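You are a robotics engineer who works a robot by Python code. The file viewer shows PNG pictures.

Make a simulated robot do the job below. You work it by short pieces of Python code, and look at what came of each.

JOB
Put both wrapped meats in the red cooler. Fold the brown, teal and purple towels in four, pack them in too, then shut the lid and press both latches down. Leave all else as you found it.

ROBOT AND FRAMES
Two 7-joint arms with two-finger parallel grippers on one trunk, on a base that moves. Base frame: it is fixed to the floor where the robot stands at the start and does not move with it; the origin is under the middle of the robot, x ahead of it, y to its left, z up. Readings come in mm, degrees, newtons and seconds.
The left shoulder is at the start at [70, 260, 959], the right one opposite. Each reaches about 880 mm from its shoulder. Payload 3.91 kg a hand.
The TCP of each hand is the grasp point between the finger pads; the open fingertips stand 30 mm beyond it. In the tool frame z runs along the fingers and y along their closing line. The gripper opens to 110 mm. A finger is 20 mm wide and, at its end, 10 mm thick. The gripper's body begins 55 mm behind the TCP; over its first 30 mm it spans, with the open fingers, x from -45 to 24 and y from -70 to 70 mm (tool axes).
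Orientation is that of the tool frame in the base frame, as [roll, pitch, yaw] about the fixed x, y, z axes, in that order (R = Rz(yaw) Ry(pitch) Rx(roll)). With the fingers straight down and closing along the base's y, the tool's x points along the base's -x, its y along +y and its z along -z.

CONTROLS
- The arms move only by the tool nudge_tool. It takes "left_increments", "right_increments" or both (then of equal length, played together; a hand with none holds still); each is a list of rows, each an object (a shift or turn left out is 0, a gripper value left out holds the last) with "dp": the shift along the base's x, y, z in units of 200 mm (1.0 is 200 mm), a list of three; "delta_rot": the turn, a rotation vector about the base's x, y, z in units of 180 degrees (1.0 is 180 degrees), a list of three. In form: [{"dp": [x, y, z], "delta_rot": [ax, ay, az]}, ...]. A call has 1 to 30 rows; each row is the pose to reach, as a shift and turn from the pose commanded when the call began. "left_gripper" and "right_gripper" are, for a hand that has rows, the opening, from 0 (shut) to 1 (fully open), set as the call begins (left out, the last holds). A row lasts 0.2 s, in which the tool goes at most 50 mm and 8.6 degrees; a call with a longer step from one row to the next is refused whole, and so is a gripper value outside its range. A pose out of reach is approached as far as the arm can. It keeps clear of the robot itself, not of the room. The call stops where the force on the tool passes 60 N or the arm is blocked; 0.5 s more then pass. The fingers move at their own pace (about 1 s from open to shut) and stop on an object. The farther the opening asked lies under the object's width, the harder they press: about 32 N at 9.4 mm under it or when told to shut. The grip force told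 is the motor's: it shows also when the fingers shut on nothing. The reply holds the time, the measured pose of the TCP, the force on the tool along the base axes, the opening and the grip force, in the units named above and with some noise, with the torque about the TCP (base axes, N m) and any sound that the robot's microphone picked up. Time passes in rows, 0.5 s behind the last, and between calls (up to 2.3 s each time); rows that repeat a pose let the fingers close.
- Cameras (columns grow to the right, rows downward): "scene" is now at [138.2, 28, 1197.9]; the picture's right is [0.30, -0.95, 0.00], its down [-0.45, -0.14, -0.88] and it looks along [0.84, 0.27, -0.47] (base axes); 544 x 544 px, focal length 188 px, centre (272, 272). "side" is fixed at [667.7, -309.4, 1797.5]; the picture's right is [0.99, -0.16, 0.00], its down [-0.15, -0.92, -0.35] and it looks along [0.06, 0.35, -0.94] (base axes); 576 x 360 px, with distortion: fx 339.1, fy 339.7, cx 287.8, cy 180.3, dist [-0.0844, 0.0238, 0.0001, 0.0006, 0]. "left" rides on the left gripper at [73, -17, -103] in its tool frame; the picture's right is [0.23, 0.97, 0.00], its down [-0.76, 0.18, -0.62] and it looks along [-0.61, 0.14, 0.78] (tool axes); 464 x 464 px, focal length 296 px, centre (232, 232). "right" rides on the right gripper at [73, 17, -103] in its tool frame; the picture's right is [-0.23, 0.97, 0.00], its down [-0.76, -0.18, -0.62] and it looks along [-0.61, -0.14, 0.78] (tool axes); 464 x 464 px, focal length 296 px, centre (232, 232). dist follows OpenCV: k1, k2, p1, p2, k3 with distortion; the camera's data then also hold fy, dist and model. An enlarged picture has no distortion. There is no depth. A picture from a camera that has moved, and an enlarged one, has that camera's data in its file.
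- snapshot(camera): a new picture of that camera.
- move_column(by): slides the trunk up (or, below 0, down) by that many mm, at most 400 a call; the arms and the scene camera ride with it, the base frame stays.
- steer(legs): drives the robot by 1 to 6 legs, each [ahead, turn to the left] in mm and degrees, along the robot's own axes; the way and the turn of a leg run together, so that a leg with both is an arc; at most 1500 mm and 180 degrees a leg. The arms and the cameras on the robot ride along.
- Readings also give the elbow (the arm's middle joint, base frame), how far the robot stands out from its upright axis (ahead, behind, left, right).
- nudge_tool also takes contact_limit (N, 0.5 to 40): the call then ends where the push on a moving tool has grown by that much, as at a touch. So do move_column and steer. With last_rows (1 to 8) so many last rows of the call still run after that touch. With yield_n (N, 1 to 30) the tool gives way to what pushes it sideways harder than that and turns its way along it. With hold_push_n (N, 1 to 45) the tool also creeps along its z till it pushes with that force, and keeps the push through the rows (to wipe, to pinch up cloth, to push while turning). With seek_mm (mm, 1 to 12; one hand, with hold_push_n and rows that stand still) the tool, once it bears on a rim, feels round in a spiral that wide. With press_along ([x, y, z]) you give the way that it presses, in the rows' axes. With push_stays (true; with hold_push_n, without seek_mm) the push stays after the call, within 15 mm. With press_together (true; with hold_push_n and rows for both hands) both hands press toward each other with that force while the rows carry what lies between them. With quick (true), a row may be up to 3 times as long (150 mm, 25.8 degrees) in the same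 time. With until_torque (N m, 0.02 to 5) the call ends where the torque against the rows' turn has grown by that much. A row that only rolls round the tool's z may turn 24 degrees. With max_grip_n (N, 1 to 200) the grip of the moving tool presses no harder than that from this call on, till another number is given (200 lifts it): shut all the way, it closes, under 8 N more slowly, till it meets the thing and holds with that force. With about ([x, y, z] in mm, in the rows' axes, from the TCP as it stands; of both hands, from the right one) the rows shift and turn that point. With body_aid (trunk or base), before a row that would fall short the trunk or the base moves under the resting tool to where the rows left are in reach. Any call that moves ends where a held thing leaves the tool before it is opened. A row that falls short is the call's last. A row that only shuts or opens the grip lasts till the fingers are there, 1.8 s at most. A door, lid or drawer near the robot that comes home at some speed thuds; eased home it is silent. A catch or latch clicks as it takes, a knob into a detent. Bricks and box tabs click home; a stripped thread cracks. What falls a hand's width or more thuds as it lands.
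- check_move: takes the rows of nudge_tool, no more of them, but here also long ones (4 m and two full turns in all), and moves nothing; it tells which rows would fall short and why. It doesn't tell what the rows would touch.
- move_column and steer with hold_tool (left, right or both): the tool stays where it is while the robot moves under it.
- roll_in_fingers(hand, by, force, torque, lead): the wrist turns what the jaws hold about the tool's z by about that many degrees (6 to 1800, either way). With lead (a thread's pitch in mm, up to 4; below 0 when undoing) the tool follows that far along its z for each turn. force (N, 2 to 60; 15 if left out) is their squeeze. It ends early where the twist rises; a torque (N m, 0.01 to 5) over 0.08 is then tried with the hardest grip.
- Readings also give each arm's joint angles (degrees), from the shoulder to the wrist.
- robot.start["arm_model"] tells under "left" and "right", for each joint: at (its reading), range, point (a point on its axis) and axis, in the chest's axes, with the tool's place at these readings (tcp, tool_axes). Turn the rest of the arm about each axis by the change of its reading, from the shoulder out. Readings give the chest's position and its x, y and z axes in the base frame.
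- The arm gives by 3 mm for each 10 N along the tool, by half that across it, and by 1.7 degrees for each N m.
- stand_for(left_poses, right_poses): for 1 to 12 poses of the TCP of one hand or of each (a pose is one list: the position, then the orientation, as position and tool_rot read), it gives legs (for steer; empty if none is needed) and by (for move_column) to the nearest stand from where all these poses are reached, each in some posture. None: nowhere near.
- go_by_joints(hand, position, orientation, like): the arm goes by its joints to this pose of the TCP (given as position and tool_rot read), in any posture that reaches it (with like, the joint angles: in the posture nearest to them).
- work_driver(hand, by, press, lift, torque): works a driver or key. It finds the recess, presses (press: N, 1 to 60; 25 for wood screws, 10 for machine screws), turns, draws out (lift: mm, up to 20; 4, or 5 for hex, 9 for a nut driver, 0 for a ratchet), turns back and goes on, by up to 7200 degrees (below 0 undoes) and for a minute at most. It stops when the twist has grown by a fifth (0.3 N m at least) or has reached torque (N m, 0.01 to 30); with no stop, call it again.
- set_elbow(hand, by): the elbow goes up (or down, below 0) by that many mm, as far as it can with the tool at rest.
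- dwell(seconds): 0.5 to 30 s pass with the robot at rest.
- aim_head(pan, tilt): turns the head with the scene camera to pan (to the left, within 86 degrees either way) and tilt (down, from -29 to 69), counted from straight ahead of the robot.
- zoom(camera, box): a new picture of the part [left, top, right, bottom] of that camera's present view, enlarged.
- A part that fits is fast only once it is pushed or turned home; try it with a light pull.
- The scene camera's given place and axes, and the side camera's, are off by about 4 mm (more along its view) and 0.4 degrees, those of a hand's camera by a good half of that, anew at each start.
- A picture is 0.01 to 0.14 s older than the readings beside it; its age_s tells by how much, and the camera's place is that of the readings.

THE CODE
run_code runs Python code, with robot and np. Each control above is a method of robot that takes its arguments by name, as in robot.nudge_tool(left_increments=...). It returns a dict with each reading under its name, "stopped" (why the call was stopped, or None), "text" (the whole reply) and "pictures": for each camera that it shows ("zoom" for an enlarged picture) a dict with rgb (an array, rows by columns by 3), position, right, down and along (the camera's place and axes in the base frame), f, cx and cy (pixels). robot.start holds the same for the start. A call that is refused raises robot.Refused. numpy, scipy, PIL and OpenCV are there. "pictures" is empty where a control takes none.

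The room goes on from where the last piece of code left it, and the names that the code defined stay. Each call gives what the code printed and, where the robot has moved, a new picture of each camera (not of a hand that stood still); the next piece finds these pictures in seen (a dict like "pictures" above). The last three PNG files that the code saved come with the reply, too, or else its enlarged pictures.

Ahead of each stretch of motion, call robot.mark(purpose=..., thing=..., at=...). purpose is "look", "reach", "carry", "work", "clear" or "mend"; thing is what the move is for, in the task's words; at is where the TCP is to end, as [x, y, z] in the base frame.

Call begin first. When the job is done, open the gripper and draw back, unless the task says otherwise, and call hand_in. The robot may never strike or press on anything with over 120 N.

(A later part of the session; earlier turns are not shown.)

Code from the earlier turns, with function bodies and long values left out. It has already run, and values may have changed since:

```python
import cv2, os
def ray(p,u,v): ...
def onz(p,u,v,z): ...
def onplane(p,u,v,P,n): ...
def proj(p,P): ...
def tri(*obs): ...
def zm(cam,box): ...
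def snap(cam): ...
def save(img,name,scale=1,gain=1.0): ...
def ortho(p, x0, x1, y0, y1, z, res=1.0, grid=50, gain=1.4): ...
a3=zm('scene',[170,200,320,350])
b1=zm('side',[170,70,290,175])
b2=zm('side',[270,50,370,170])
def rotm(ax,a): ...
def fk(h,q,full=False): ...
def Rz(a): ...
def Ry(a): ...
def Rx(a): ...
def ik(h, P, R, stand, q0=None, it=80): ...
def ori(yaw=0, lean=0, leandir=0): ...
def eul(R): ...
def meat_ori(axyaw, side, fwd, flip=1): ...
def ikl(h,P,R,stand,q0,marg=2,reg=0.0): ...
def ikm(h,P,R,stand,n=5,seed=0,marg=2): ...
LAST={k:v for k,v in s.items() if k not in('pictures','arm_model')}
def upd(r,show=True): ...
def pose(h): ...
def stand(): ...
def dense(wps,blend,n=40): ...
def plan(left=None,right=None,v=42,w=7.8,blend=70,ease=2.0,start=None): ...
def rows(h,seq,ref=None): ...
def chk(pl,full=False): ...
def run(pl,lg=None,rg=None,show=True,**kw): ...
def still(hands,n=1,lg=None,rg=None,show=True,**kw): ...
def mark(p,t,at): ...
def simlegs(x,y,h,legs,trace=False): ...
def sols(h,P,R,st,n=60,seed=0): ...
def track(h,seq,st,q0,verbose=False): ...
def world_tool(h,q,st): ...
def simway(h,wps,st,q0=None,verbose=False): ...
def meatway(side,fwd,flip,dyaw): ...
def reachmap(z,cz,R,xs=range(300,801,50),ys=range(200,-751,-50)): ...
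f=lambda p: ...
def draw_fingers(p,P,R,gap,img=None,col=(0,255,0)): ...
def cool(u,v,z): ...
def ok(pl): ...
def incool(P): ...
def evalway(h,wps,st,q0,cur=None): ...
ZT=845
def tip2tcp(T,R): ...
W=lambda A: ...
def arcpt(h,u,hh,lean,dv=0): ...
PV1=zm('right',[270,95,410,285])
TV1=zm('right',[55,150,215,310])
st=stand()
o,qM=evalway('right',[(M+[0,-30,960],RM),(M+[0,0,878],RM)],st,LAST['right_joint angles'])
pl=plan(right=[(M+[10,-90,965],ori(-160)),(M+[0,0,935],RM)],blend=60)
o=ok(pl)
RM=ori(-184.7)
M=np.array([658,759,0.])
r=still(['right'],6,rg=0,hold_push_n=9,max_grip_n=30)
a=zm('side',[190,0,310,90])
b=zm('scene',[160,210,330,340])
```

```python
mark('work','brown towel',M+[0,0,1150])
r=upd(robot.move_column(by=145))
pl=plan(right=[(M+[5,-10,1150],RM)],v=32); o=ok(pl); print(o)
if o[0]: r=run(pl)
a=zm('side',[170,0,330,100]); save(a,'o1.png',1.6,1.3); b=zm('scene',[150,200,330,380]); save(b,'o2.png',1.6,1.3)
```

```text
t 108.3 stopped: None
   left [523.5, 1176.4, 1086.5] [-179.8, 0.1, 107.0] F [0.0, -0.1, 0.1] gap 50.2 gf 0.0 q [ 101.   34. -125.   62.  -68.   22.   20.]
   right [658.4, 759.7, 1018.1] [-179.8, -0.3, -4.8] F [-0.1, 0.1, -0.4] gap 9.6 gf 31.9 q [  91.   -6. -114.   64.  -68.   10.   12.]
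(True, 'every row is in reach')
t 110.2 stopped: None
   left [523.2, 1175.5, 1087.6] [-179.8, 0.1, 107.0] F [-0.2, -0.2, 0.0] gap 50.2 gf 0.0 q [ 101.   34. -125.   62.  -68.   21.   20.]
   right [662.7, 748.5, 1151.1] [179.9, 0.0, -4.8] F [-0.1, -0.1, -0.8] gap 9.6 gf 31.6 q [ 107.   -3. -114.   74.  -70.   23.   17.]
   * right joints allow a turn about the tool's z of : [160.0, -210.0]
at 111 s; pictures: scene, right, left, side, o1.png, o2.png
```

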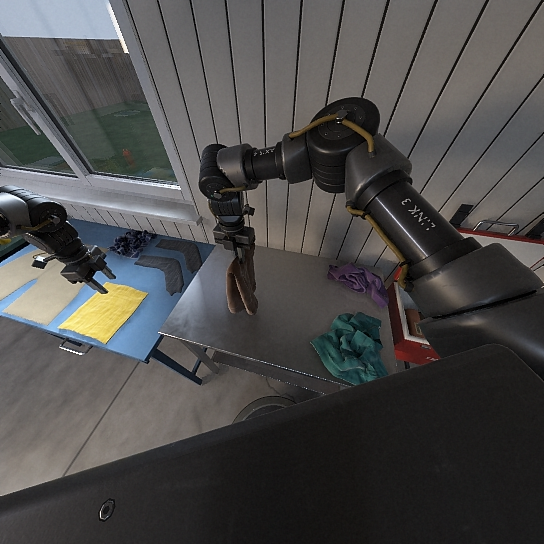

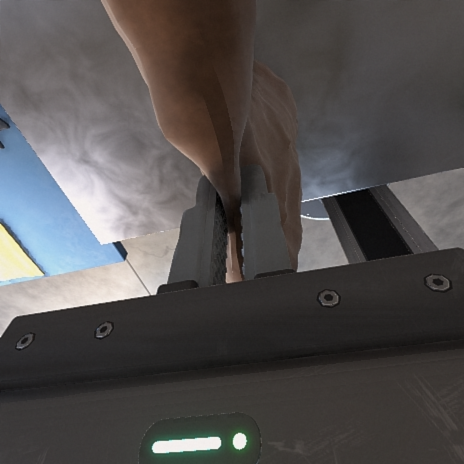

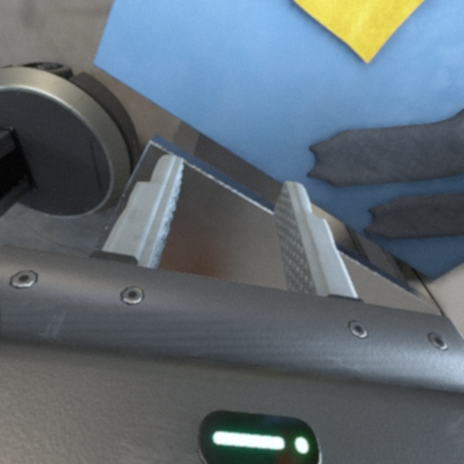

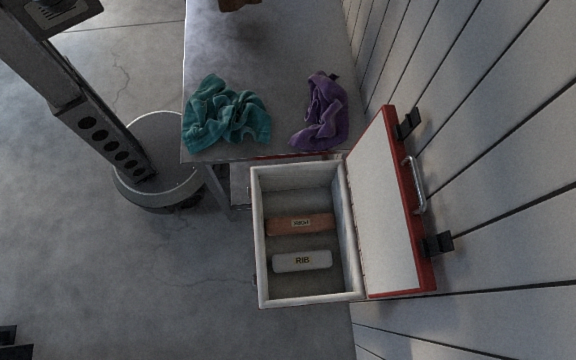

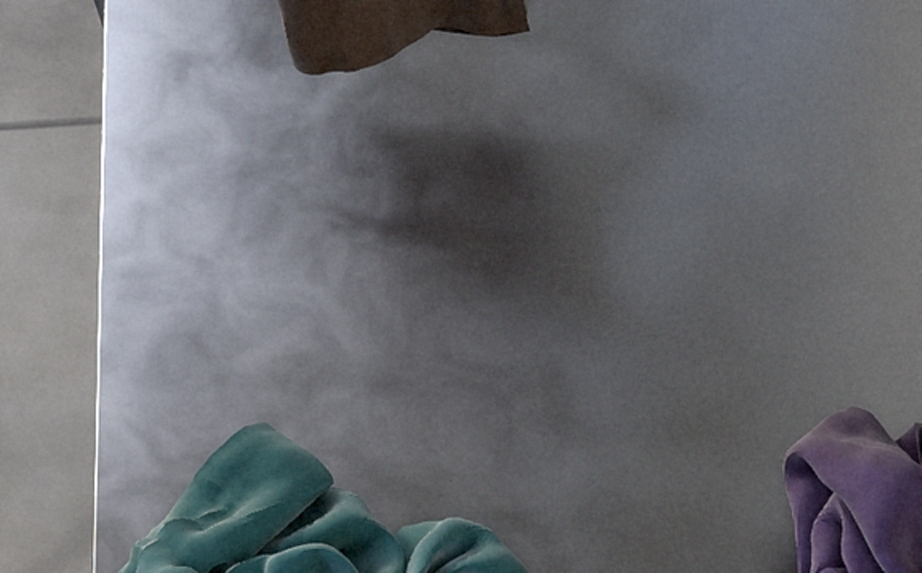

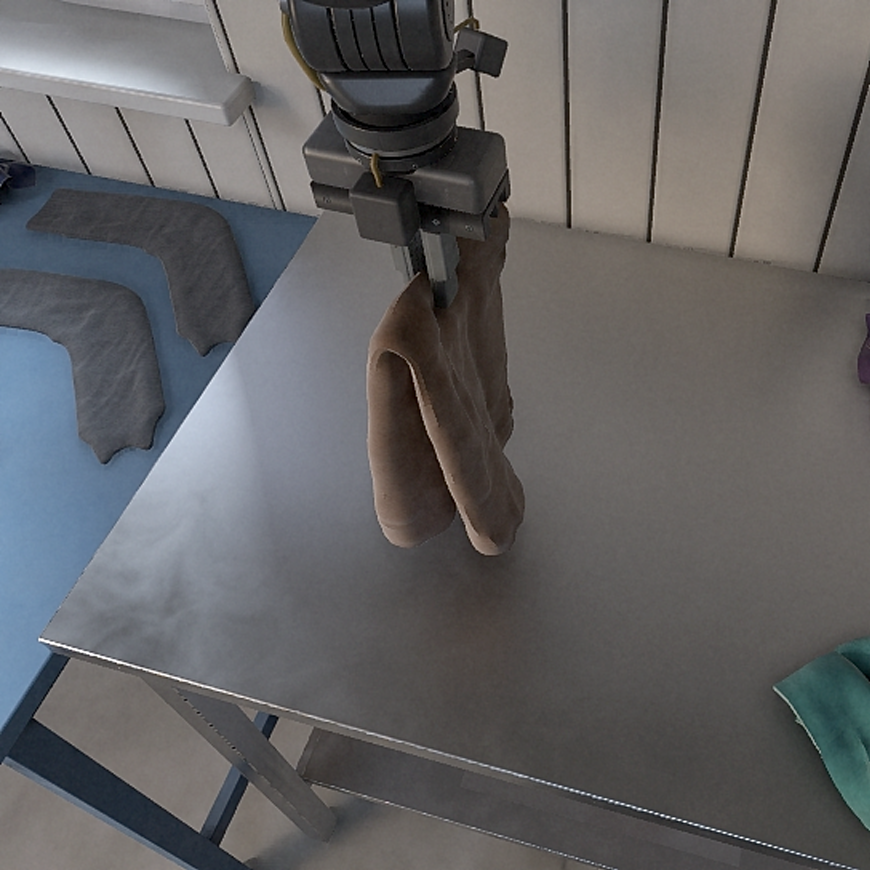

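```python
print(tri((b,490/1.6,555/1.6),(a,305/1.6,73/1.6)), onplane(b,402/1.6,547/1.6,[590,760,0],[1,0,0]))
print('teal top',tri((a3,352/1.5,419/1.5),(b1,515/1.7,212/1.7)),'purple top',tri((a3,507/1.5,205/1.5),(b2,520/1.7,180/1.7)))
st=stand(); print(st)
RC=lambda ln,d=-90: ori(-183.6,ln,d)
for xm in (760,790,815):
  for ln,d in ((0,-90),(-15,-90),(-25,-90),(12,180),(20,150)):
    way=[([750,480,1185],RC(ln/2,d)),([xm,210,1180],RC(ln,d)),([xm,50,1135],RC(ln,d)),(cool(0,-90,1040),RC(10)),(cool(0,-110,960),RC(15)),(cool(0,80,778),RC(5))]
    pl=plan(right=way,blend=60); print(xm,ln,d,ok(pl)[1][:150])
```

```text
(array([587.3, 708.9, 895.8]), [1.7, 1.7]) [590.  789.4 878.5]
teal top (array([593.5, 294.1, 907.3]), [1.3, 1.3]) purple top (array([881.7, 300.4, 946.6]), [3.5, 3.5])
(138.9, 527.6, 25.2, 1375.3)
760 0 -90 right hand would fall short: row 15, 16, 17, 18, 19 (row 15: joint 3, 5 at its end (1 is at the shoulder); short by 11.0 mm and 0.0 degrees; another p
760 -15 -90 right hand would fall short: row 16, 17 (row 16: joint 3, 5 at its end (1 is at the shoulder); short by 21.0 mm and 0.0 degrees; another posture of th
760 -25 -90 every row is in reach
760 12 180 right hand would fall short: row 14, 15, 16, 17, 18, 19, 20 (row 14: joint 3, 5 at its end (1 is at the shoulder); short by 17.0 mm and 0.0 degrees; a
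760 20 150 right hand would fall short: row 14, 15, 16, 17, 18, 19, 20, 21 (row 14: joint 3, 5 at its end (1 is at the shoulder); short by 29.0 mm and 0.0 degree
790 0 -90 every row is in reach
790 -15 -90 every row is in reach
790 -25 -90 every row is in reach
790 12 180 right hand would fall short: row 16 (row 16: joint 3, 5 at its end (1 is at the shoulder); short by 41.0 mm and 0.0 degrees; another posture of the ar
790 20 150 right hand would fall short: row 14, 15, 16, 17, 18, 19 (row 14: joint 3, 5 at its end (1 is at the shoulder); short by 29.0 mm and 0.0 degrees; anoth
815 0 -90 every row is in reach
815 -15 -90 every row is in reach
815 -25 -90 every row is in reach
815 12 180 every row is in reach
815 20 150 right hand would fall short: row 13, 14, 15, 16, 17, 18, 19, 20 (row 13: joint 3, 5 at its end (1 is at the shoulder); short by 7.0 mm and 0.0 degrees
at 112 s; pictures: scene, side
```

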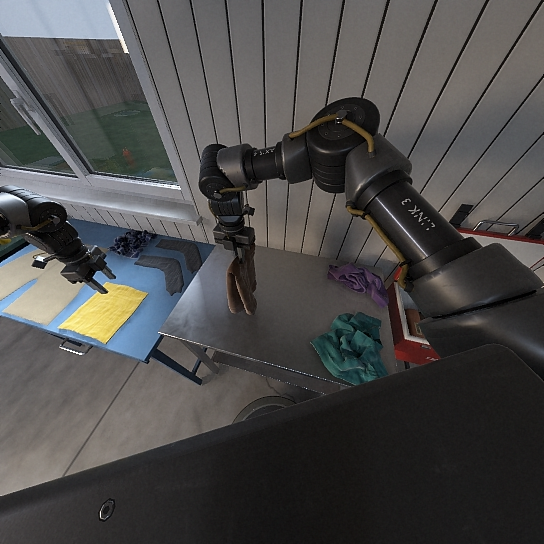

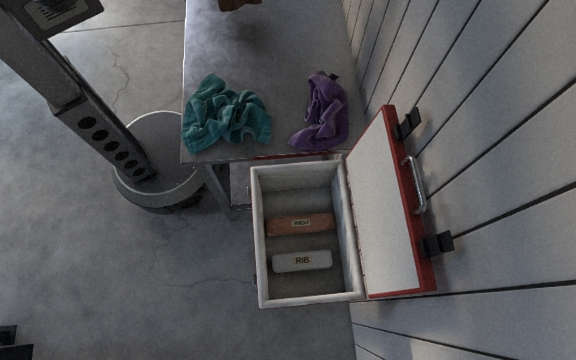

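```python
def carryway(xm=778,ln=-22,ve=-135):
    return [([735,480,1195],RC(ln/2)),([755,230,1192],RC(ln)),([xm,20,1138],RC(ln)),(cool(-3,-90,1090),RC(8)),(cool(-5,ve,968),RC(24,-65))]
LAY=[(cool(-5,-75,955),RC(18,-70)),(cool(-5,0,895),RC(10)),(cool(-5,50,867),RC(5)),(cool(-5,85,823),RC(2)),(cool(-5,96,780),RC(0))]
for kw in [dict(),dict(xm=790),dict(xm=790,ve=-128),dict(xm=800,ln=-25,ve=-125)]:
    way=carryway(**kw); o=ok(plan(right=way+LAY,blend=50)); print(kw,o)
    if o[0]: break
if o[0]:
    mark('carry','brown towel',LAY[-1][0]); r=run(plan(right=way,v=36,blend=60))
    sd=zm('side',[235,150,380,320]); save(sd,'o1.png',1.7,1.5); b=zm('scene',[380,200,544,380]); save(b,'o2.png',1.4,1.4)
```

```text
{} (False, 'right hand would fall short: row 20 (row 20: joint 3 at its end (1 is at the shoulder); short by 12.0 mm and 1.0 degrees; another posture of the arm reaches the last pose; with body_aid the robot looks for a place from which the rows are in reach)')
{'xm': 790} (False, 'right hand would fall short: row 20 (row 20: joint 3 at its end (1 is at the shoulder); short by 33.0 mm and 4.0 degrees; another posture of the arm reaches the last pose; with body_aid the robot looks for a place from which the rows are in reach)')
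{'xm': 790, 've': -128} (False, 'right hand would fall short: row 20 (row 20: joint 3 at its end (1 is at the shoulder); short by 22.0 mm and 3.0 degrees; another posture of the arm reaches the last pose; with body_aid the robot looks for a place from which the rows are in reach)')
{'xm': 800, 'ln': -25, 've': -125} (False, 'right hand would fall short: row 18, 19, 20 (row 18: joint 3, 5 at its end (1 is at the shoulder); short by 73.0 mm and 10.0 degrees; another posture of the arm reaches the last pose; with body_aid the robot looks for a place from which the rows are in reach)')
at 112 s; pictures: scene, side
```

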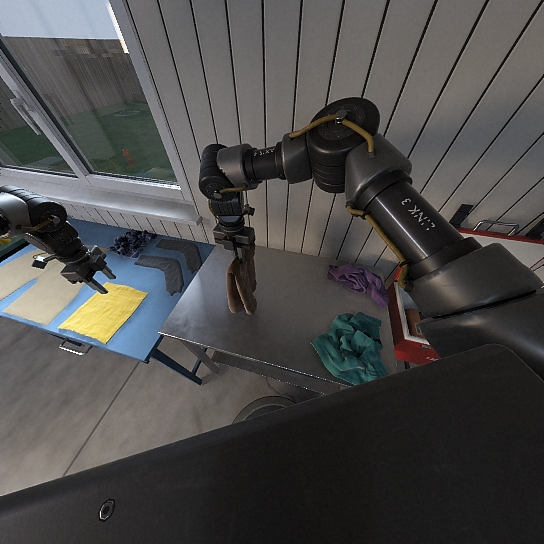

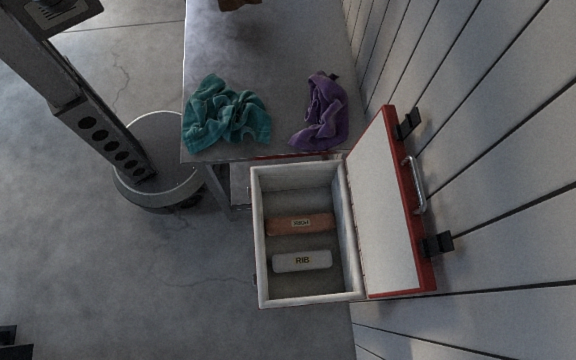

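```python
def carryway(xm=778,ln=-22,ve=-135,vm=20,zm_=1070,lm=-8):
    return [([735,480,1195],RC(ln/2)),([755,230,1192],RC(ln)),([xm,20,1138],RC(ln)),(cool(8,vm,zm_),RC(lm)),(cool(-5,ve,968),RC(24,-65))]
good=[]
for xm in (770,785):
  for vm,zm_,lm in [(20,1070,-8),(0,1040,0),(-20,1040,5),(30,1050,-10)]:
    way=carryway(xm=xm,vm=vm,zm_=zm_,lm=lm); pl=plan(right=way+LAY,blend=50); o=ok(pl)
    e,Q=track('right',pl['right'],stand(),LAST['right_joint angles']); print(xm,vm,zm_,lm,o[1][:100],round(e.max()),Q[-1],Q[:,0].max())
```

```text
770 20 1070 -8 every row is in reach 4 [  41.1   53.1 -118.4   20.8  -22.1   38.9  -58.1] 143.77860287767092
770 0 1040 0 every row is in reach 4 [  41.2   53.2 -118.6   20.9  -21.9   38.8  -57.9] 143.64986771707362
770 -20 1040 5 every row is in reach 4 [  41.2   53.2 -118.7   21.   -21.8   38.8  -57.8] 143.798853137715
770 30 1050 -10 every row is in reach 4 [  41.1   53.1 -118.2   20.6  -22.2   38.9  -58.3] 144.13414642040362
785 20 1070 -8 every row is in reach 0 [  41.1   53.1 -118.2   20.7  -22.2   38.9  -58.3] 138.33638487251562
785 0 1040 0 every row is in reach 0 [  41.2   53.1 -118.5   20.8  -22.    38.9  -58.1] 138.44347287377707
785 -20 1040 5 every row is in reach 0 [  41.2   53.2 -118.5   20.9  -22.    38.9  -58. ] 138.52997798560742
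785 30 1050 -10 every row is in reach 0 [  41.    53.  -118.1   20.5  -22.4   38.9  -58.5] 138.3507501883623
at 112 s; pictures: scene, side
```

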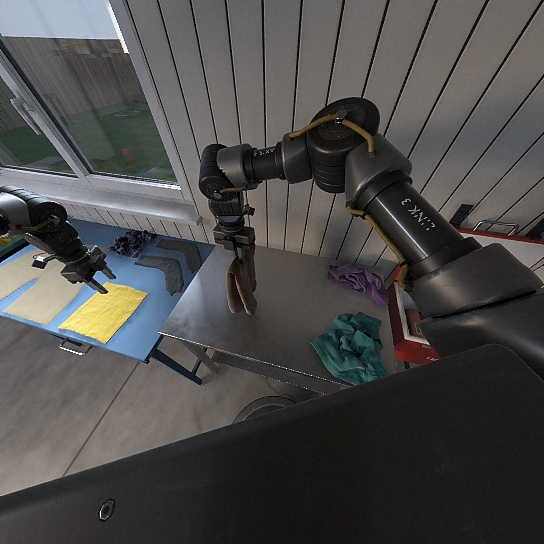

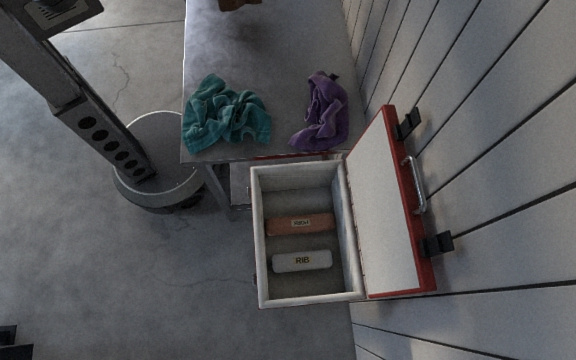

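```python
way=[([735,480,1195],RC(-11)),([755,230,1192],RC(-22)),([780,20,1138],RC(-22)),(cool(6,0,1045),RC(0)),(cool(-5,-130,1012),RC(24,-65)),(cool(-5,-135,968),RC(24,-65))]
bl=[70,70,50,50,20]
o=ok(plan(right=way+LAY,blend=bl+[0,30,30,20,15])); print(o)
if o[0]:
    mark('carry','brown towel',LAY[-1][0]); r=run(plan(right=way,v=[42,42,40,32,28,20],blend=bl))
    sd=zm('side',[235,150,380,320]); save(sd,'o1.png',1.7,1.5); b=zm('scene',[380,200,544,380]); save(b,'o2.png',1.4,1.4)
```

```text
(True, 'every row is in reach')
t 116.0 stopped: None
   left [523.3, 1175.4, 1087.6] [-179.8, 0.1, 107.0] F [-0.2, 0.2, 0.6] gap 50.2 gf 0.0 q [ 101.   34. -125.   62.  -68.   21.   20.]
   right [766.0, 134.9, 1167.2] [-158.5, 1.5, -3.3] F [-0.2, -0.3, -0.9] gap 9.2 gf 32.3 q [ 135.   84. -132.   82.  -84.   24.  -62.]
   * right joints allow a turn about the tool's z of : [230.0, -110.0]
t 120.0 stopped: None
   left [523.4, 1174.9, 1088.0] [-179.8, 0.1, 107.0] F [-0.2, 0.0, 0.5] gap 50.2 gf 0.1 q [ 101.   34. -125.   62.  -68.   21.   20.]
   right [733.0, -243.7, 967.9] [159.2, -11.2, -1.4] F [-0.2, 0.7, -0.8] gap 9.2 gf 31.6 q [  59.   80. -124.   34.  -27.   22.  -77.]
   * right joints allow a turn about the tool's z of : [280.0, -100.0]
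at 121 s; pictures: scene, right, side, o1.png, o2.png
```

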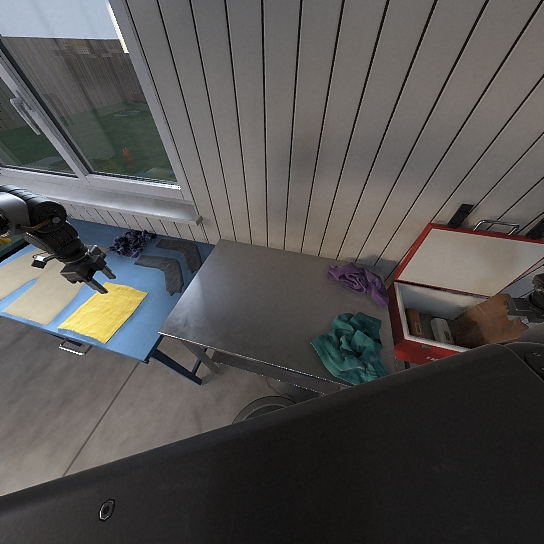

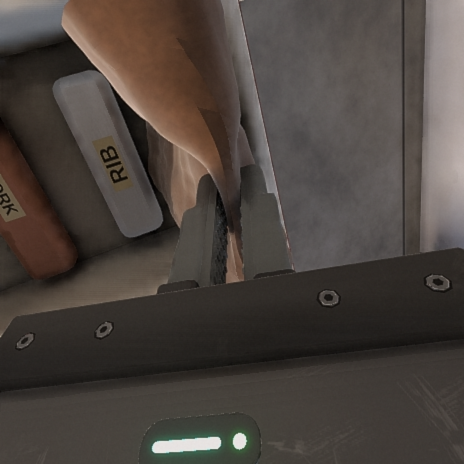

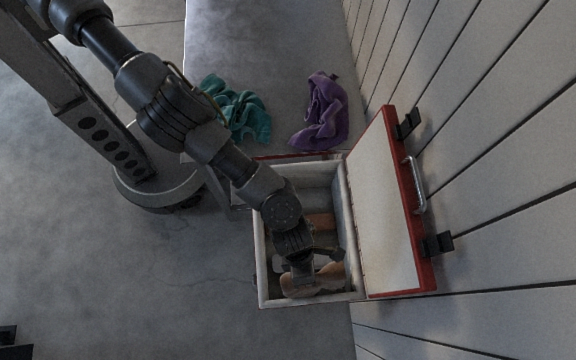

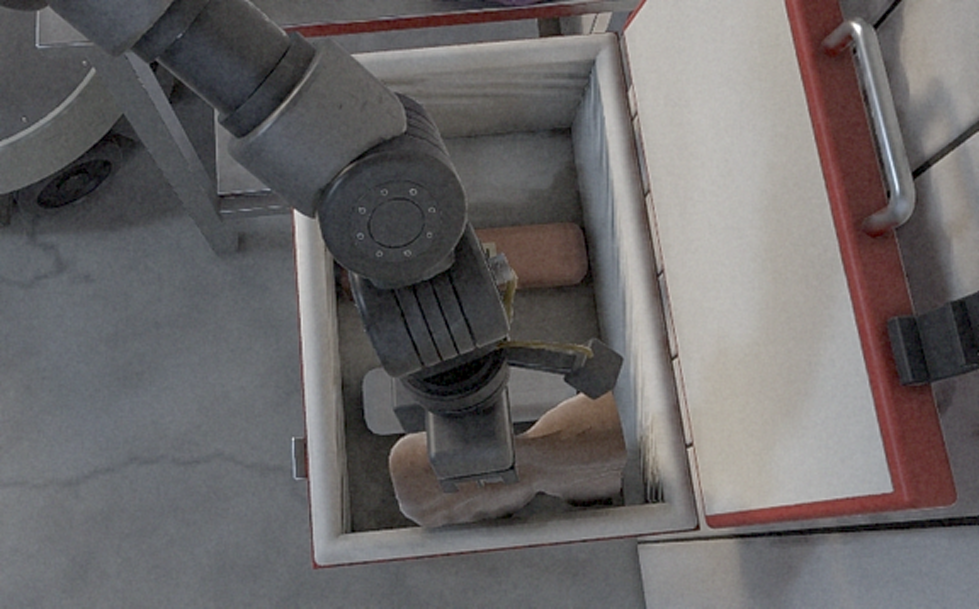

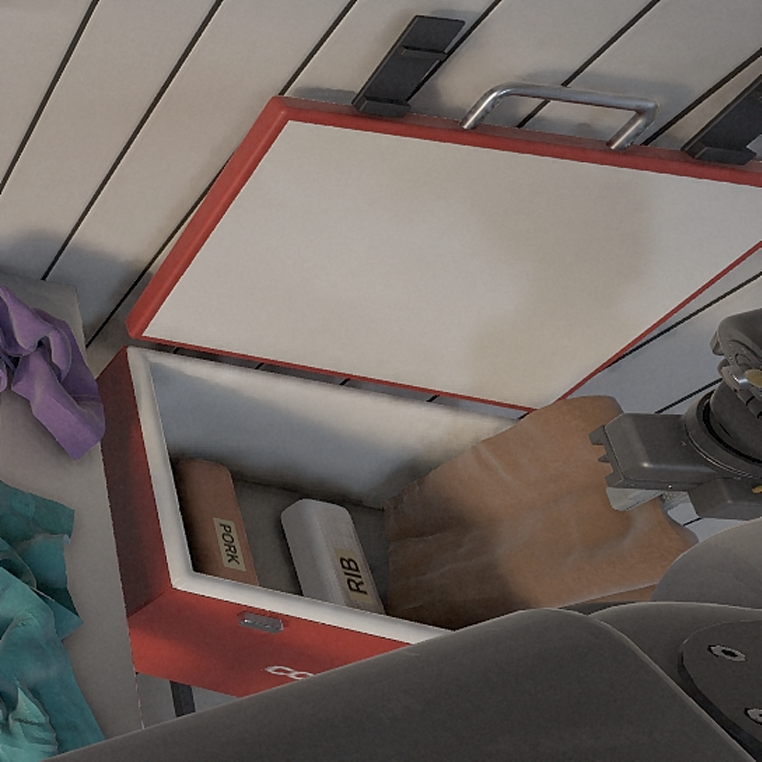

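```python
LAY=[(cool(-10,-75,958),RC(18,-70)),(cool(-12,0,900),RC(10)),(cool(-12,50,868),RC(5)),(cool(-12,85,825),RC(2))]
r=run(plan(right=LAY,v=22,blend=30))
sd=zm('side',[235,150,380,320]); save(sd,'o1.png',1.7,1.6); b=zm('scene',[380,250,510,380]); save(b,'o2.png',1.4,1.5)
```

```text
t 126.4 stopped: None
   left [523.2, 1175.0, 1088.0] [-179.8, 0.1, 107.0] F [0.0, 0.0, 0.0] gap 50.2 gf 0.0 q [ 101.   34. -125.   62.  -68.   21.   20.]
   right [741.7, -24.4, 825.9] [177.9, -0.2, -3.8] F [-0.2, -0.1, -0.2] gap 9.2 gf 31.1 q [  52.   66. -115.   44.  -32.   24.  -65.]
   * right joints allow a turn about the tool's z of : [300.0, -120.0]
at 127 s; pictures: scene, right, side, o1.png, o2.png
```

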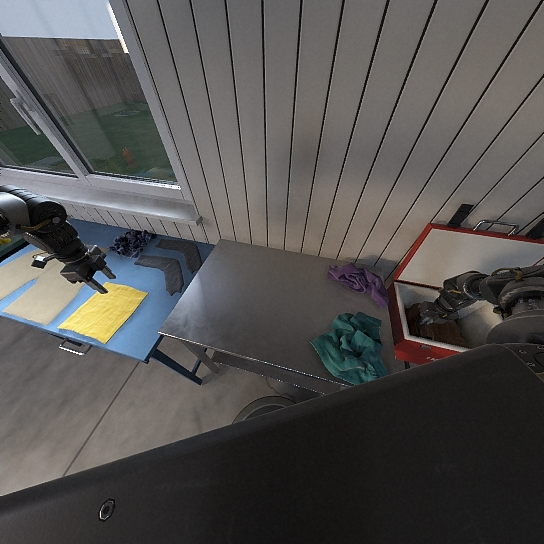

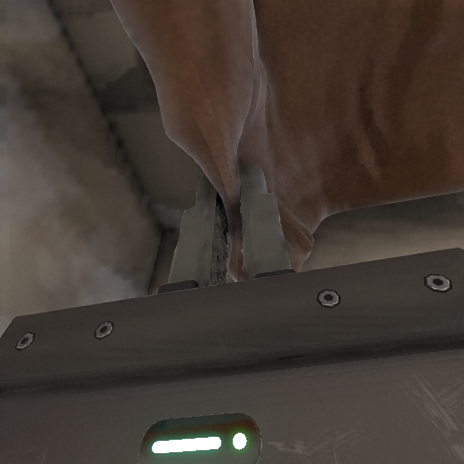

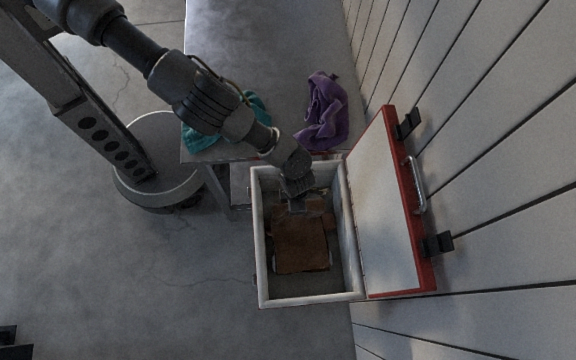

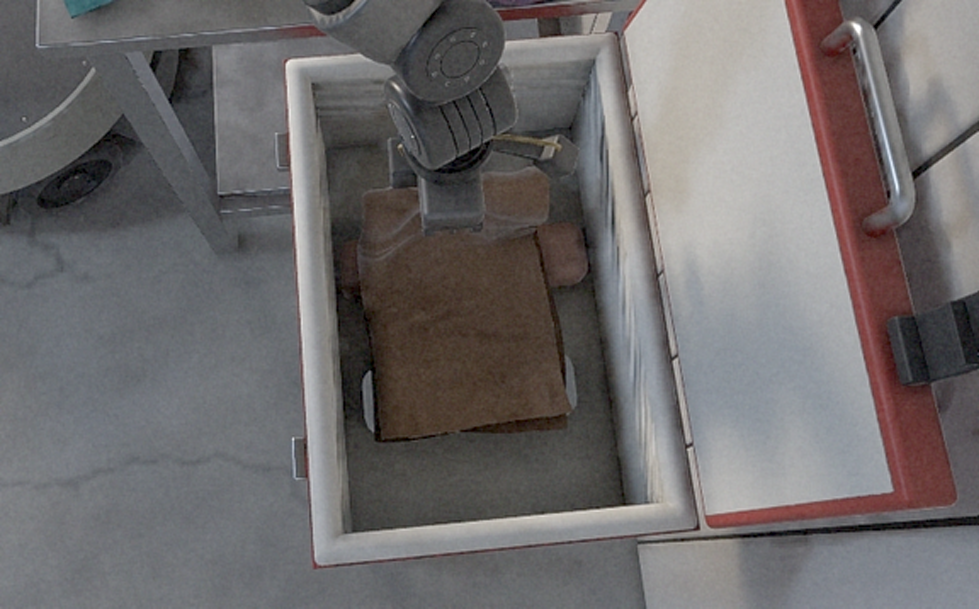

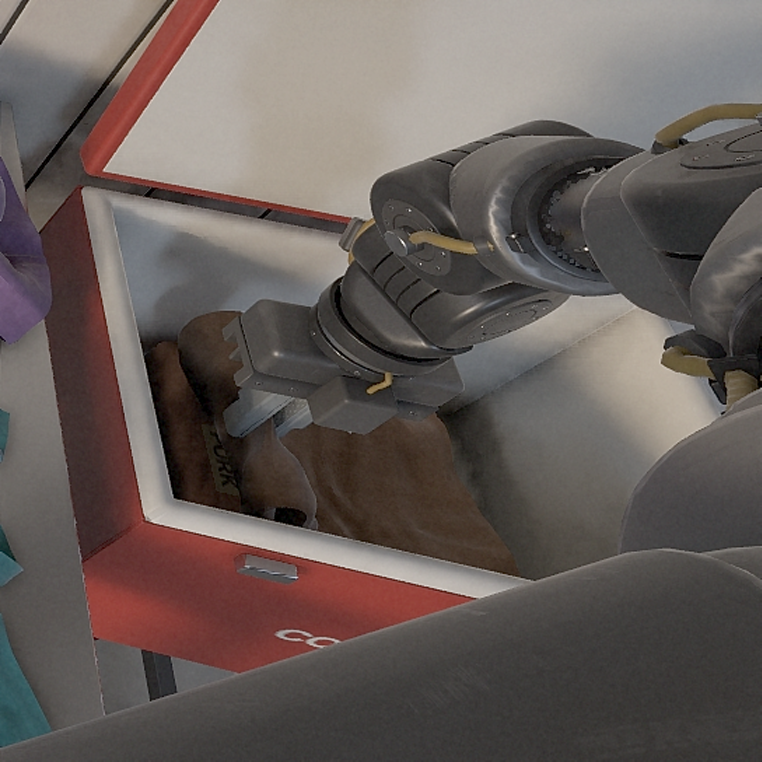

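```python
r=run(plan(right=[(cool(-12,97,783),RC(5))],v=16),show=False); print(r['right_wrist_force'],r['stopped'])
mark('clear','brown towel',cool(-12,100,930))
r=still(['right'],1,rg=56,show=False,max_grip_n=200)
pl=plan(right=[(cool(-12,101,830),RC(2)),(cool(-12,101,930),RC(0))],v=36,blend=20); print(ok(pl)); r=run(pl)
sd=zm('side',[235,150,380,320]); save(sd,'o1.png',1.7,1.6); b=zm('scene',[380,250,510,380]); save(b,'o2.png',1.4,1.5)
```

```text
[-0.1, 0.4, 0.6] None
(True, 'every row is in reach')
t 131.1 stopped: None
   left [523.2, 1175.0, 1088.0] [-179.8, 0.1, 106.9] F [0.0, 0.0, 0.0] gap 50.2 gf 0.0 q [ 101.   34. -125.   62.  -68.   21.   20.]
   right [742.0, -8.3, 929.9] [179.8, 0.3, -3.4] F [-0.1, -0.2, 0.1] gap 55.6 gf 0.1 q [  70.   79. -111.   64.  -51.   13.  -72.]
   * right joints allow a turn about the tool's z of : [250.0, -110.0]
at 131 s; pictures: scene, right, side, o1.png, o2.png
```

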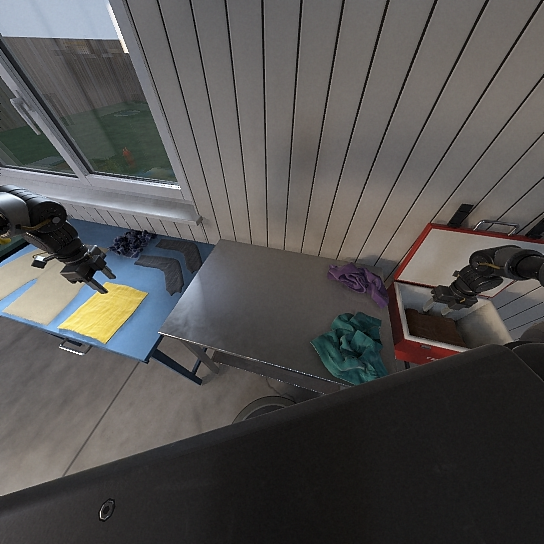

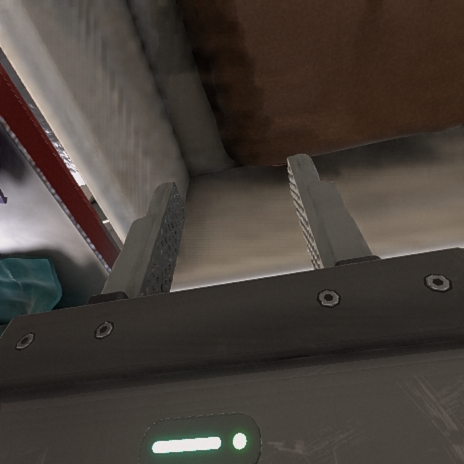

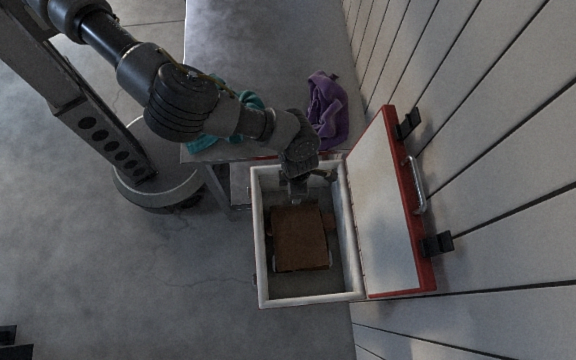

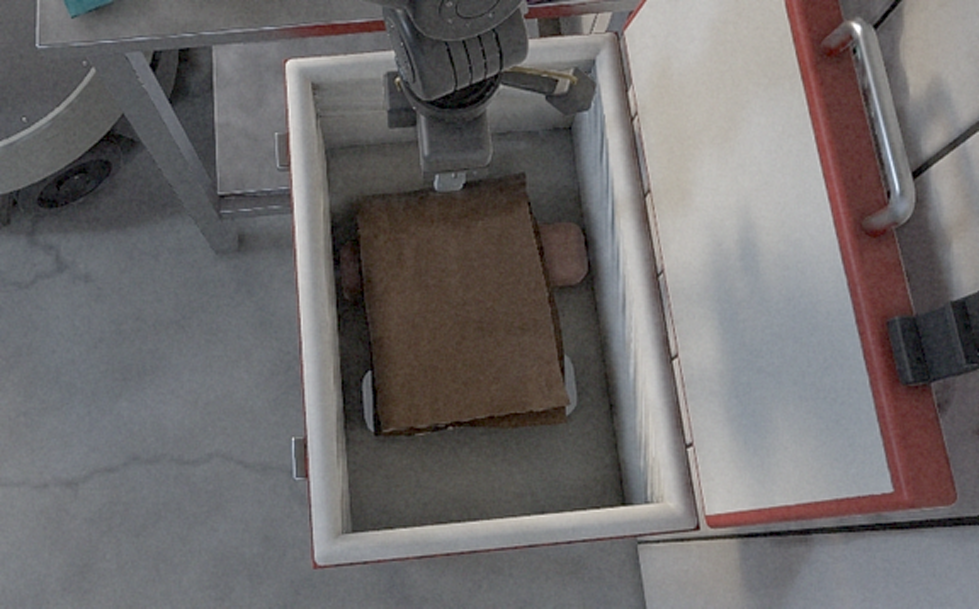

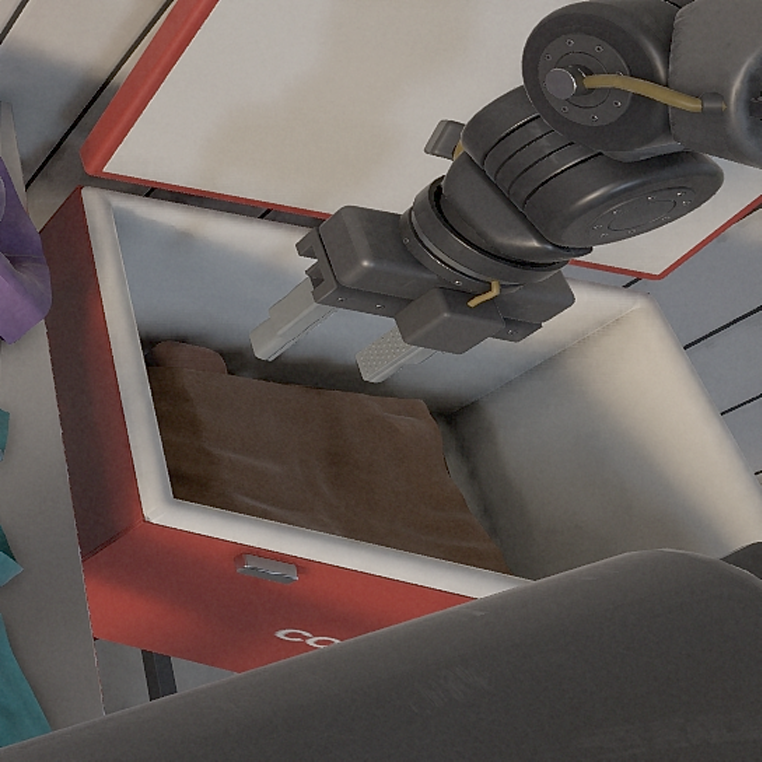

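```python
save(TV1,'o1.png',2.0,1.4); save(PV1,'o2.png',2.0,1.5); b=zm('scene',[305,305,395,395]); save(b,'o3.png',1.7,1.4); TS=b
```

```text
at 131 s; pictures: o1.png, o2.png, o3.png
```

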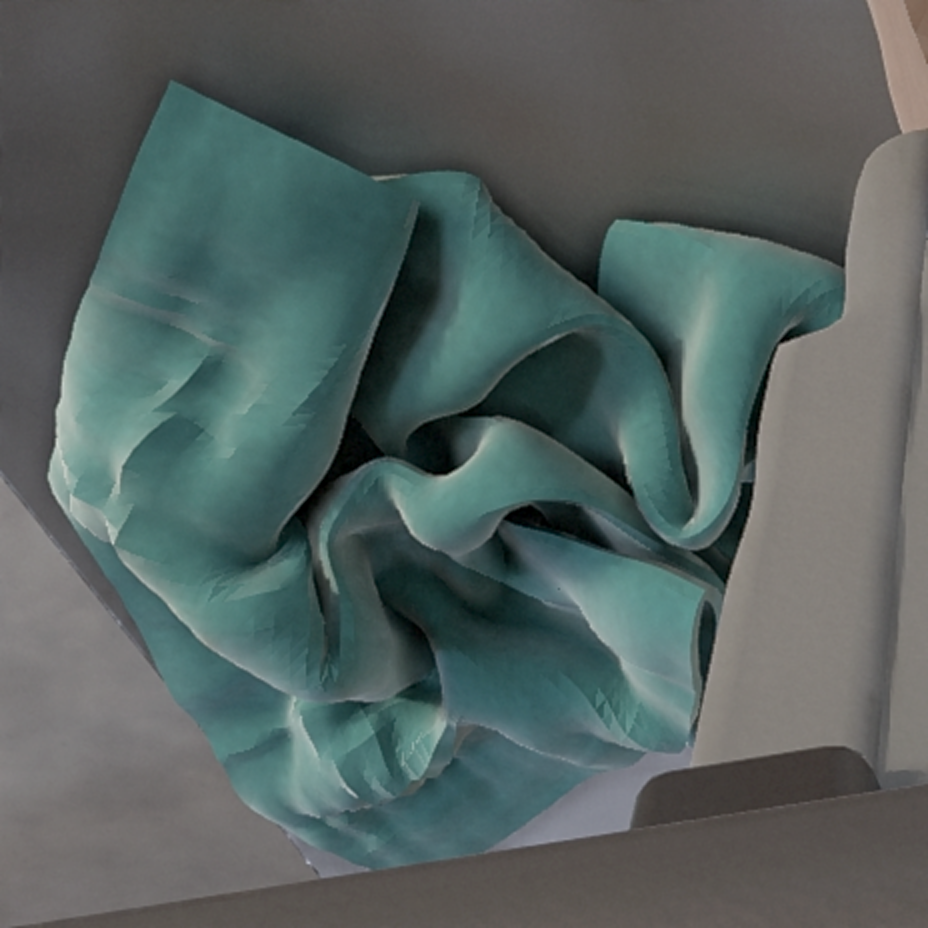

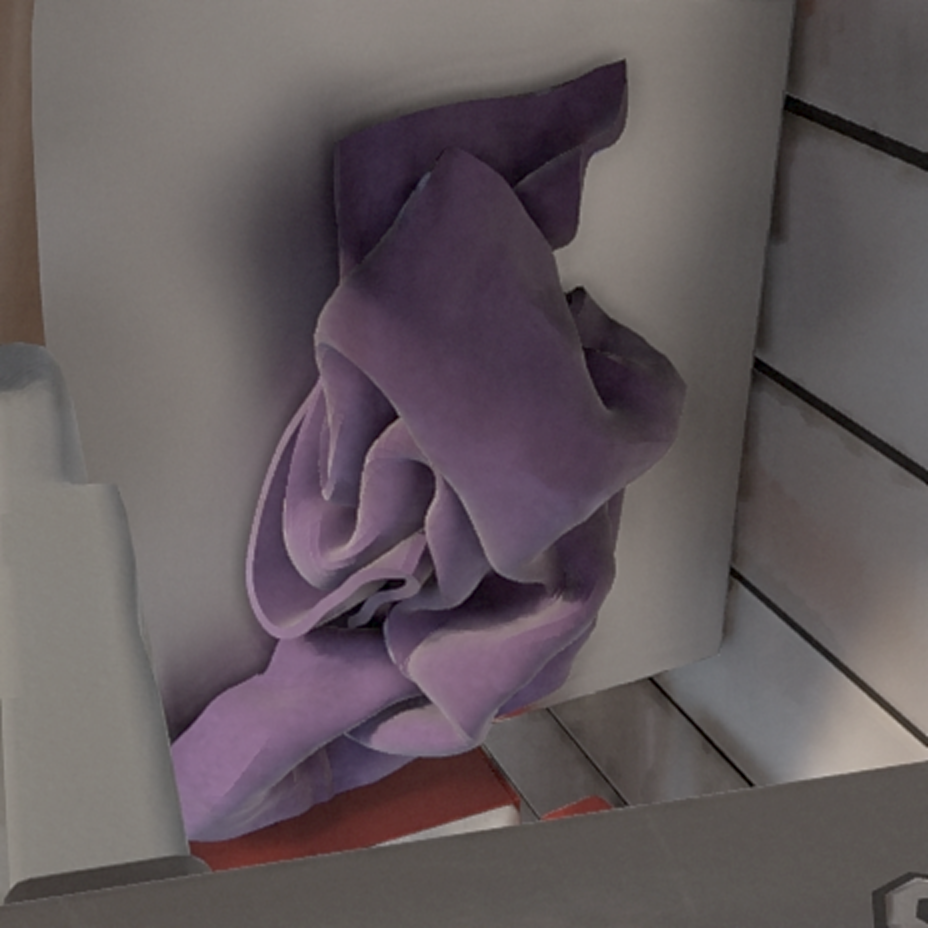

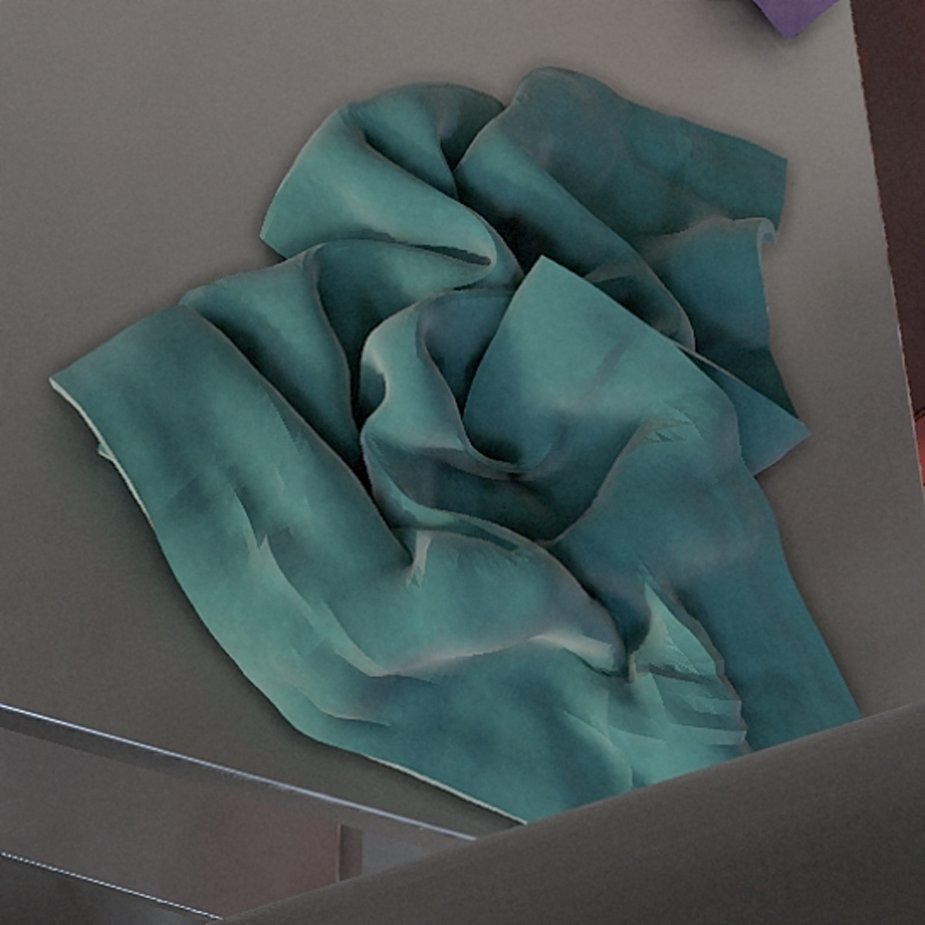

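```python
def mark_ortho(img,pts,x1,y1,res,col=(255,0,0)):
    for P in pts: cv2.circle(img,(int((y1-P[1])/res),int((x1-P[0])/res)),3,col,-1)
    return img
save(ortho(b1,390,740,130,500,ZT+4,0.45,gain=1.5),'o1.png')
print(tri((TV1,172/2,82/2),(TS,51/1.7,380/1.7)),tri((TS,786/1.7,160/1.7),(b1,716/1.7,431/1.7)))
```

```text
(array([541. , 465.7, 855.4]), [1.4, 1.4]) (array([686.8, 177.4, 849. ]), [3.7, 3.7])
at 131 s; pictures: o1.png
```

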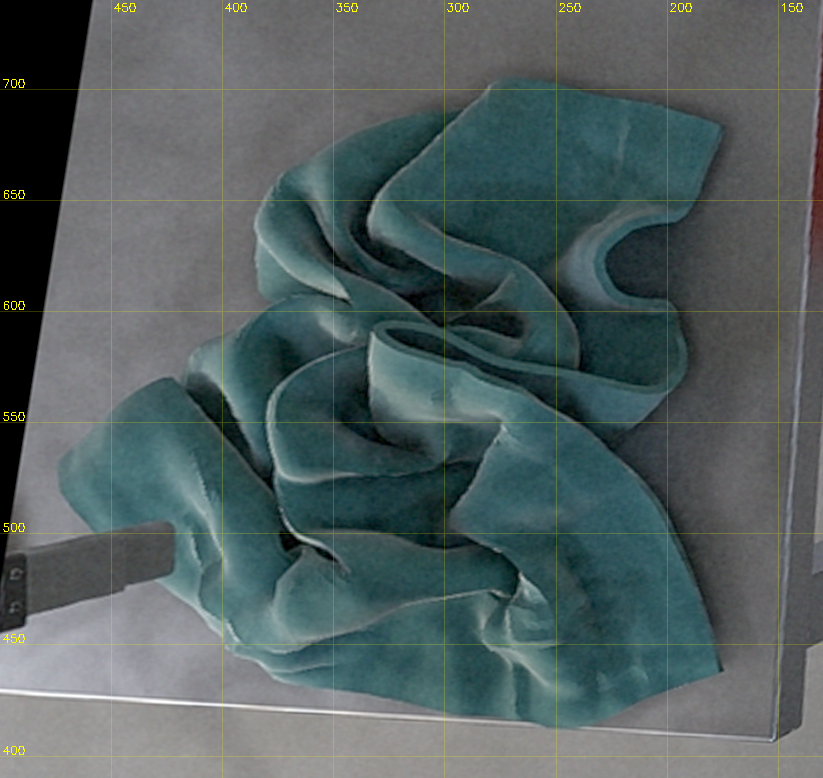

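```python
def dirv(a): return np.array([np.cos(np.radians(a)),np.sin(np.radians(a)),0])
TR=np.array([438,176,0.])+35*dirv(64); TL=np.array([684,176,0.])+35*dirv(118); RTR=ori(-206); RTL=ori(-152)
Z=lambda P,z: np.array([P[0],P[1],z],float)
st=stand(); print(st,LAST['right_position'])
for hold in ([470,205,965],[540,170,965],[600,120,965]):
  o,q=evalway('right',[([690,80,960],ori(-192)),(hold,RTR)],st,LAST['right_joint angles']); print('hold',hold,o,q)
  es=[]
  for hd in np.arange(25,-41,-3.):
    e,Q=track('right',[(np.array(hold,float),RTR)],(st[0],st[1],hd,st[3]),q); q=Q[-1]; es.append(int(e[0]))
  print('   turn',max(es),q)
for hd in (-30,-35,-40,-45):
    s2=(st[0]+2,st[1],hd,st[3])
    rf=lambda x,y,z: Rz(hd)@np.array([x,y,0.])+[s2[0],s2[1],z]
    print(hd,'L',evalway('left',[(Z(TL,960),RTL),(Z(TL,875),RTL),(Z(TL,1020),RTL),(rf(520,200,1220),ori(hd-50))],s2,LAST['left_joint angles']),
      'R',evalway('right',[(Z(TR,960),RTR),(Z(TR,875),RTR),(Z(TR,1020),RTR),(rf(500,-200,1220),ori(hd-140))],s2,q))
```

```text
(138.9, 527.6, 25.2, 1374.4) [742.0, -8.3, 929.9]
hold [470, 205, 965] [0, 0] [  62.6   88.9 -115.4  142.1  -51.5  -39.3    0.3]
   turn 0 [  85.2    4.5 -114.2   94.4  -65.8   -6.6  -12.5]
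hold [540, 170, 965] [0, 0] [  68.1   92.9 -110.5  130.2  -54.5  -24.9   -9.8]
   turn 0 [  84.6   -0.4 -113.7   72.7  -65.9    1.7  -27.5]
hold [600, 120, 965] [0, 0] [  71.2   94.5 -108.1  115.9  -55.5  -13.9  -21.9]
   turn 0 [  82.8   -9.5 -118.6   41.3  -65.9   15.1  -46.1]
-30 L ([0, 15, 4, 0], array([ 116.2,   26.1, -109.9,  103.5,  -76.9,   20.9,  115.7])) R ([0, 0, 0, 0], array([ 118.7,   26.9, -112.3,  109.1,  -73.5,   21.2,  -49.7]))
-35 L ([0, 0, 0, 0], array([ 113. ,   26.9, -104.5,  102.8,  -81.8,   19.1,  114.7])) R ([0, 0, 0, 0], array([ 118.6,   26.9, -112.1,  109.1,  -73.7,   21.2,  -49.7]))
-40 L ([0, 0, 0, 0], array([ 114.4,   26.6, -106.9,  103.1,  -79.6,   19.9,  115.1])) R ([0, 0, 0, 0], array([ 119.1,   26.7, -113. ,  109.2,  -72.9,   21.4,  -49.6]))
-45 L ([0, 0, 0, 0], array([ 114.3,   26.6, -106.8,  103.1,  -79.7,   19.8,  115.1])) R ([0, 0, 0, 0], array([ 118.9,   26.8, -112.7,  109.1,  -73.1,   21.3,  -49.6]))
at 131 s; pictures: none, as the robot has not moved
```

```python
pl=plan(right=[([690,80,962],ori(-192)),([480,198,960],RTR)],blend=80); o=ok(pl); print(o)
if o[0]:
    mark('reach','teal towel',Z(TR,876)); r=run(pl,rg=40)
    r=upd(robot.steer(legs=[[0,-62]],hold_tool='right')); print(stand())
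```

```text
(True, 'every row is in reach')
t 133.7 stopped: None
   left [523.0, 1175.0, 1088.2] [-179.8, 0.1, 107.0] F [-0.3, -0.1, -0.3] gap 50.2 gf 0.0 q [ 101.   34. -125.   62.  -68.   21.   20.]
   right [478.8, 198.4, 960.4] [-179.8, -0.2, -26.3] F [-0.1, -0.2, 0.2] gap 39.6 gf 0.0 q [  59.   89. -111.  140.  -50.  -38.   -2.]
   * right joints allow a turn about the tool's z of : [170.0, -170.0]
t 143.2 stopped: None
   left [894.3, 496.9, 1088.4] [-179.7, 0.2, 45.3] F [0.0, -0.1, 0.1] gap 50.2 gf 0.0 q [ 101.   34. -124.   61.  -69.   21.   20.]
   right [482.5, 200.4, 959.9] [-179.6, 0.0, -25.9] F [0.0, 0.1, 0.3] gap 39.6 gf 0.1 q [  77.    8. -101.   90.  -77.  -13.  -18.]
(138.8, 525.9, -36.3, 1374.8)
at 143 s; pictures: scene, right, left, side
```

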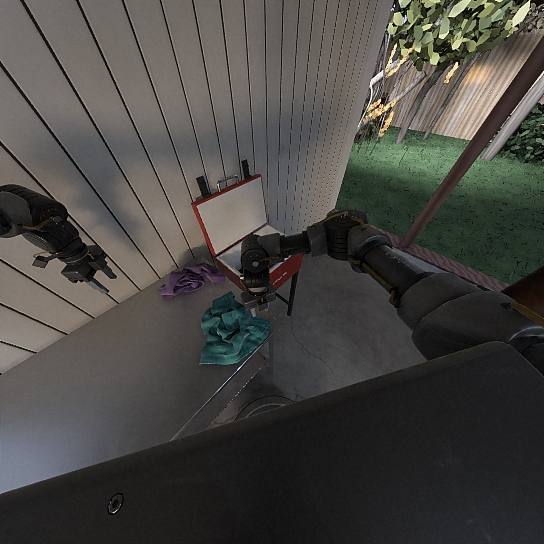

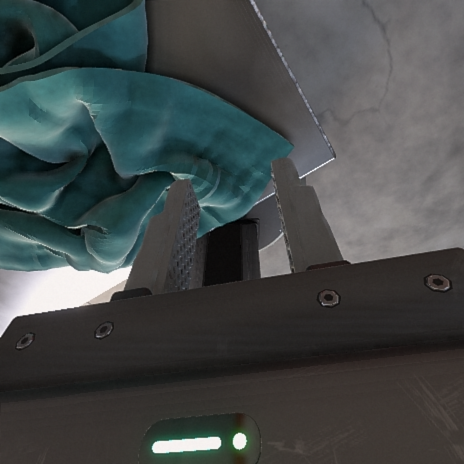

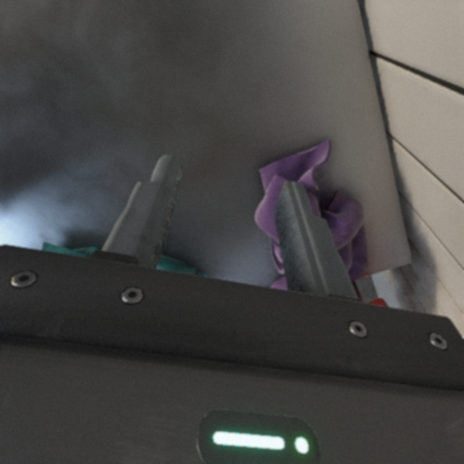

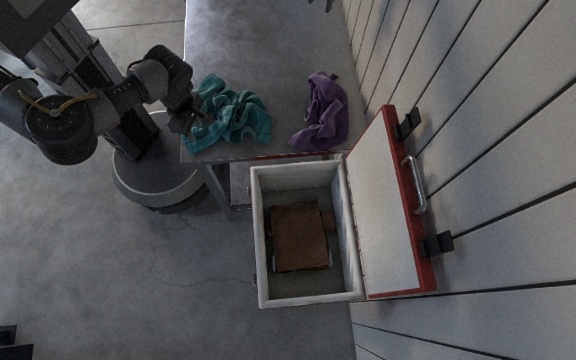

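```python
print('c1',onz(seen['right'],294,146,849))
PV2=zm('left',[245,125,385,295]); PV3=zm('scene',[150,240,240,320])
pl=plan(left=[([700,250,1020],ori(-145)),(Z(TL,930),RTL)],right=[(Z((TR+pose('right')[0])/2,945),RTR),(Z(TR,930),RTR)],blend=70); o=ok(pl); print(o)
if o[0]:
    r=run(pl,lg=40)
    pL=snap('left'); pR=snap('right')
    save(np.hstack([draw_fingers(pL,Z(TL,877),RTL,40),draw_fingers(pR,Z(TR,877),RTR,40)]),'o1.png',1.4,1.4)
```

```text
c1 [443.1 173.7 849. ]
(True, 'every row is in reach')
t 146.1 stopped: None
   left [667.8, 206.4, 930.3] [-179.8, -0.2, 28.3] F [-0.1, 0.0, 0.0] gap 40.2 gf 0.1 q [  80.   -9. -124.   40.  -61.   17.   31.]
   right [453.2, 207.5, 929.9] [179.9, 0.1, -25.9] F [0.0, 0.1, 0.3] gap 39.6 gf 0.0 q [  78.    8. -110.   95.  -69.  -14.  -14.]
   * left joints allow a turn about the tool's z of : [220.0, -180.0]
   * right joints allow a turn about the tool's z of : [190.0, -170.0]
at 146 s; pictures: scene, right, left, side, o1.png
```

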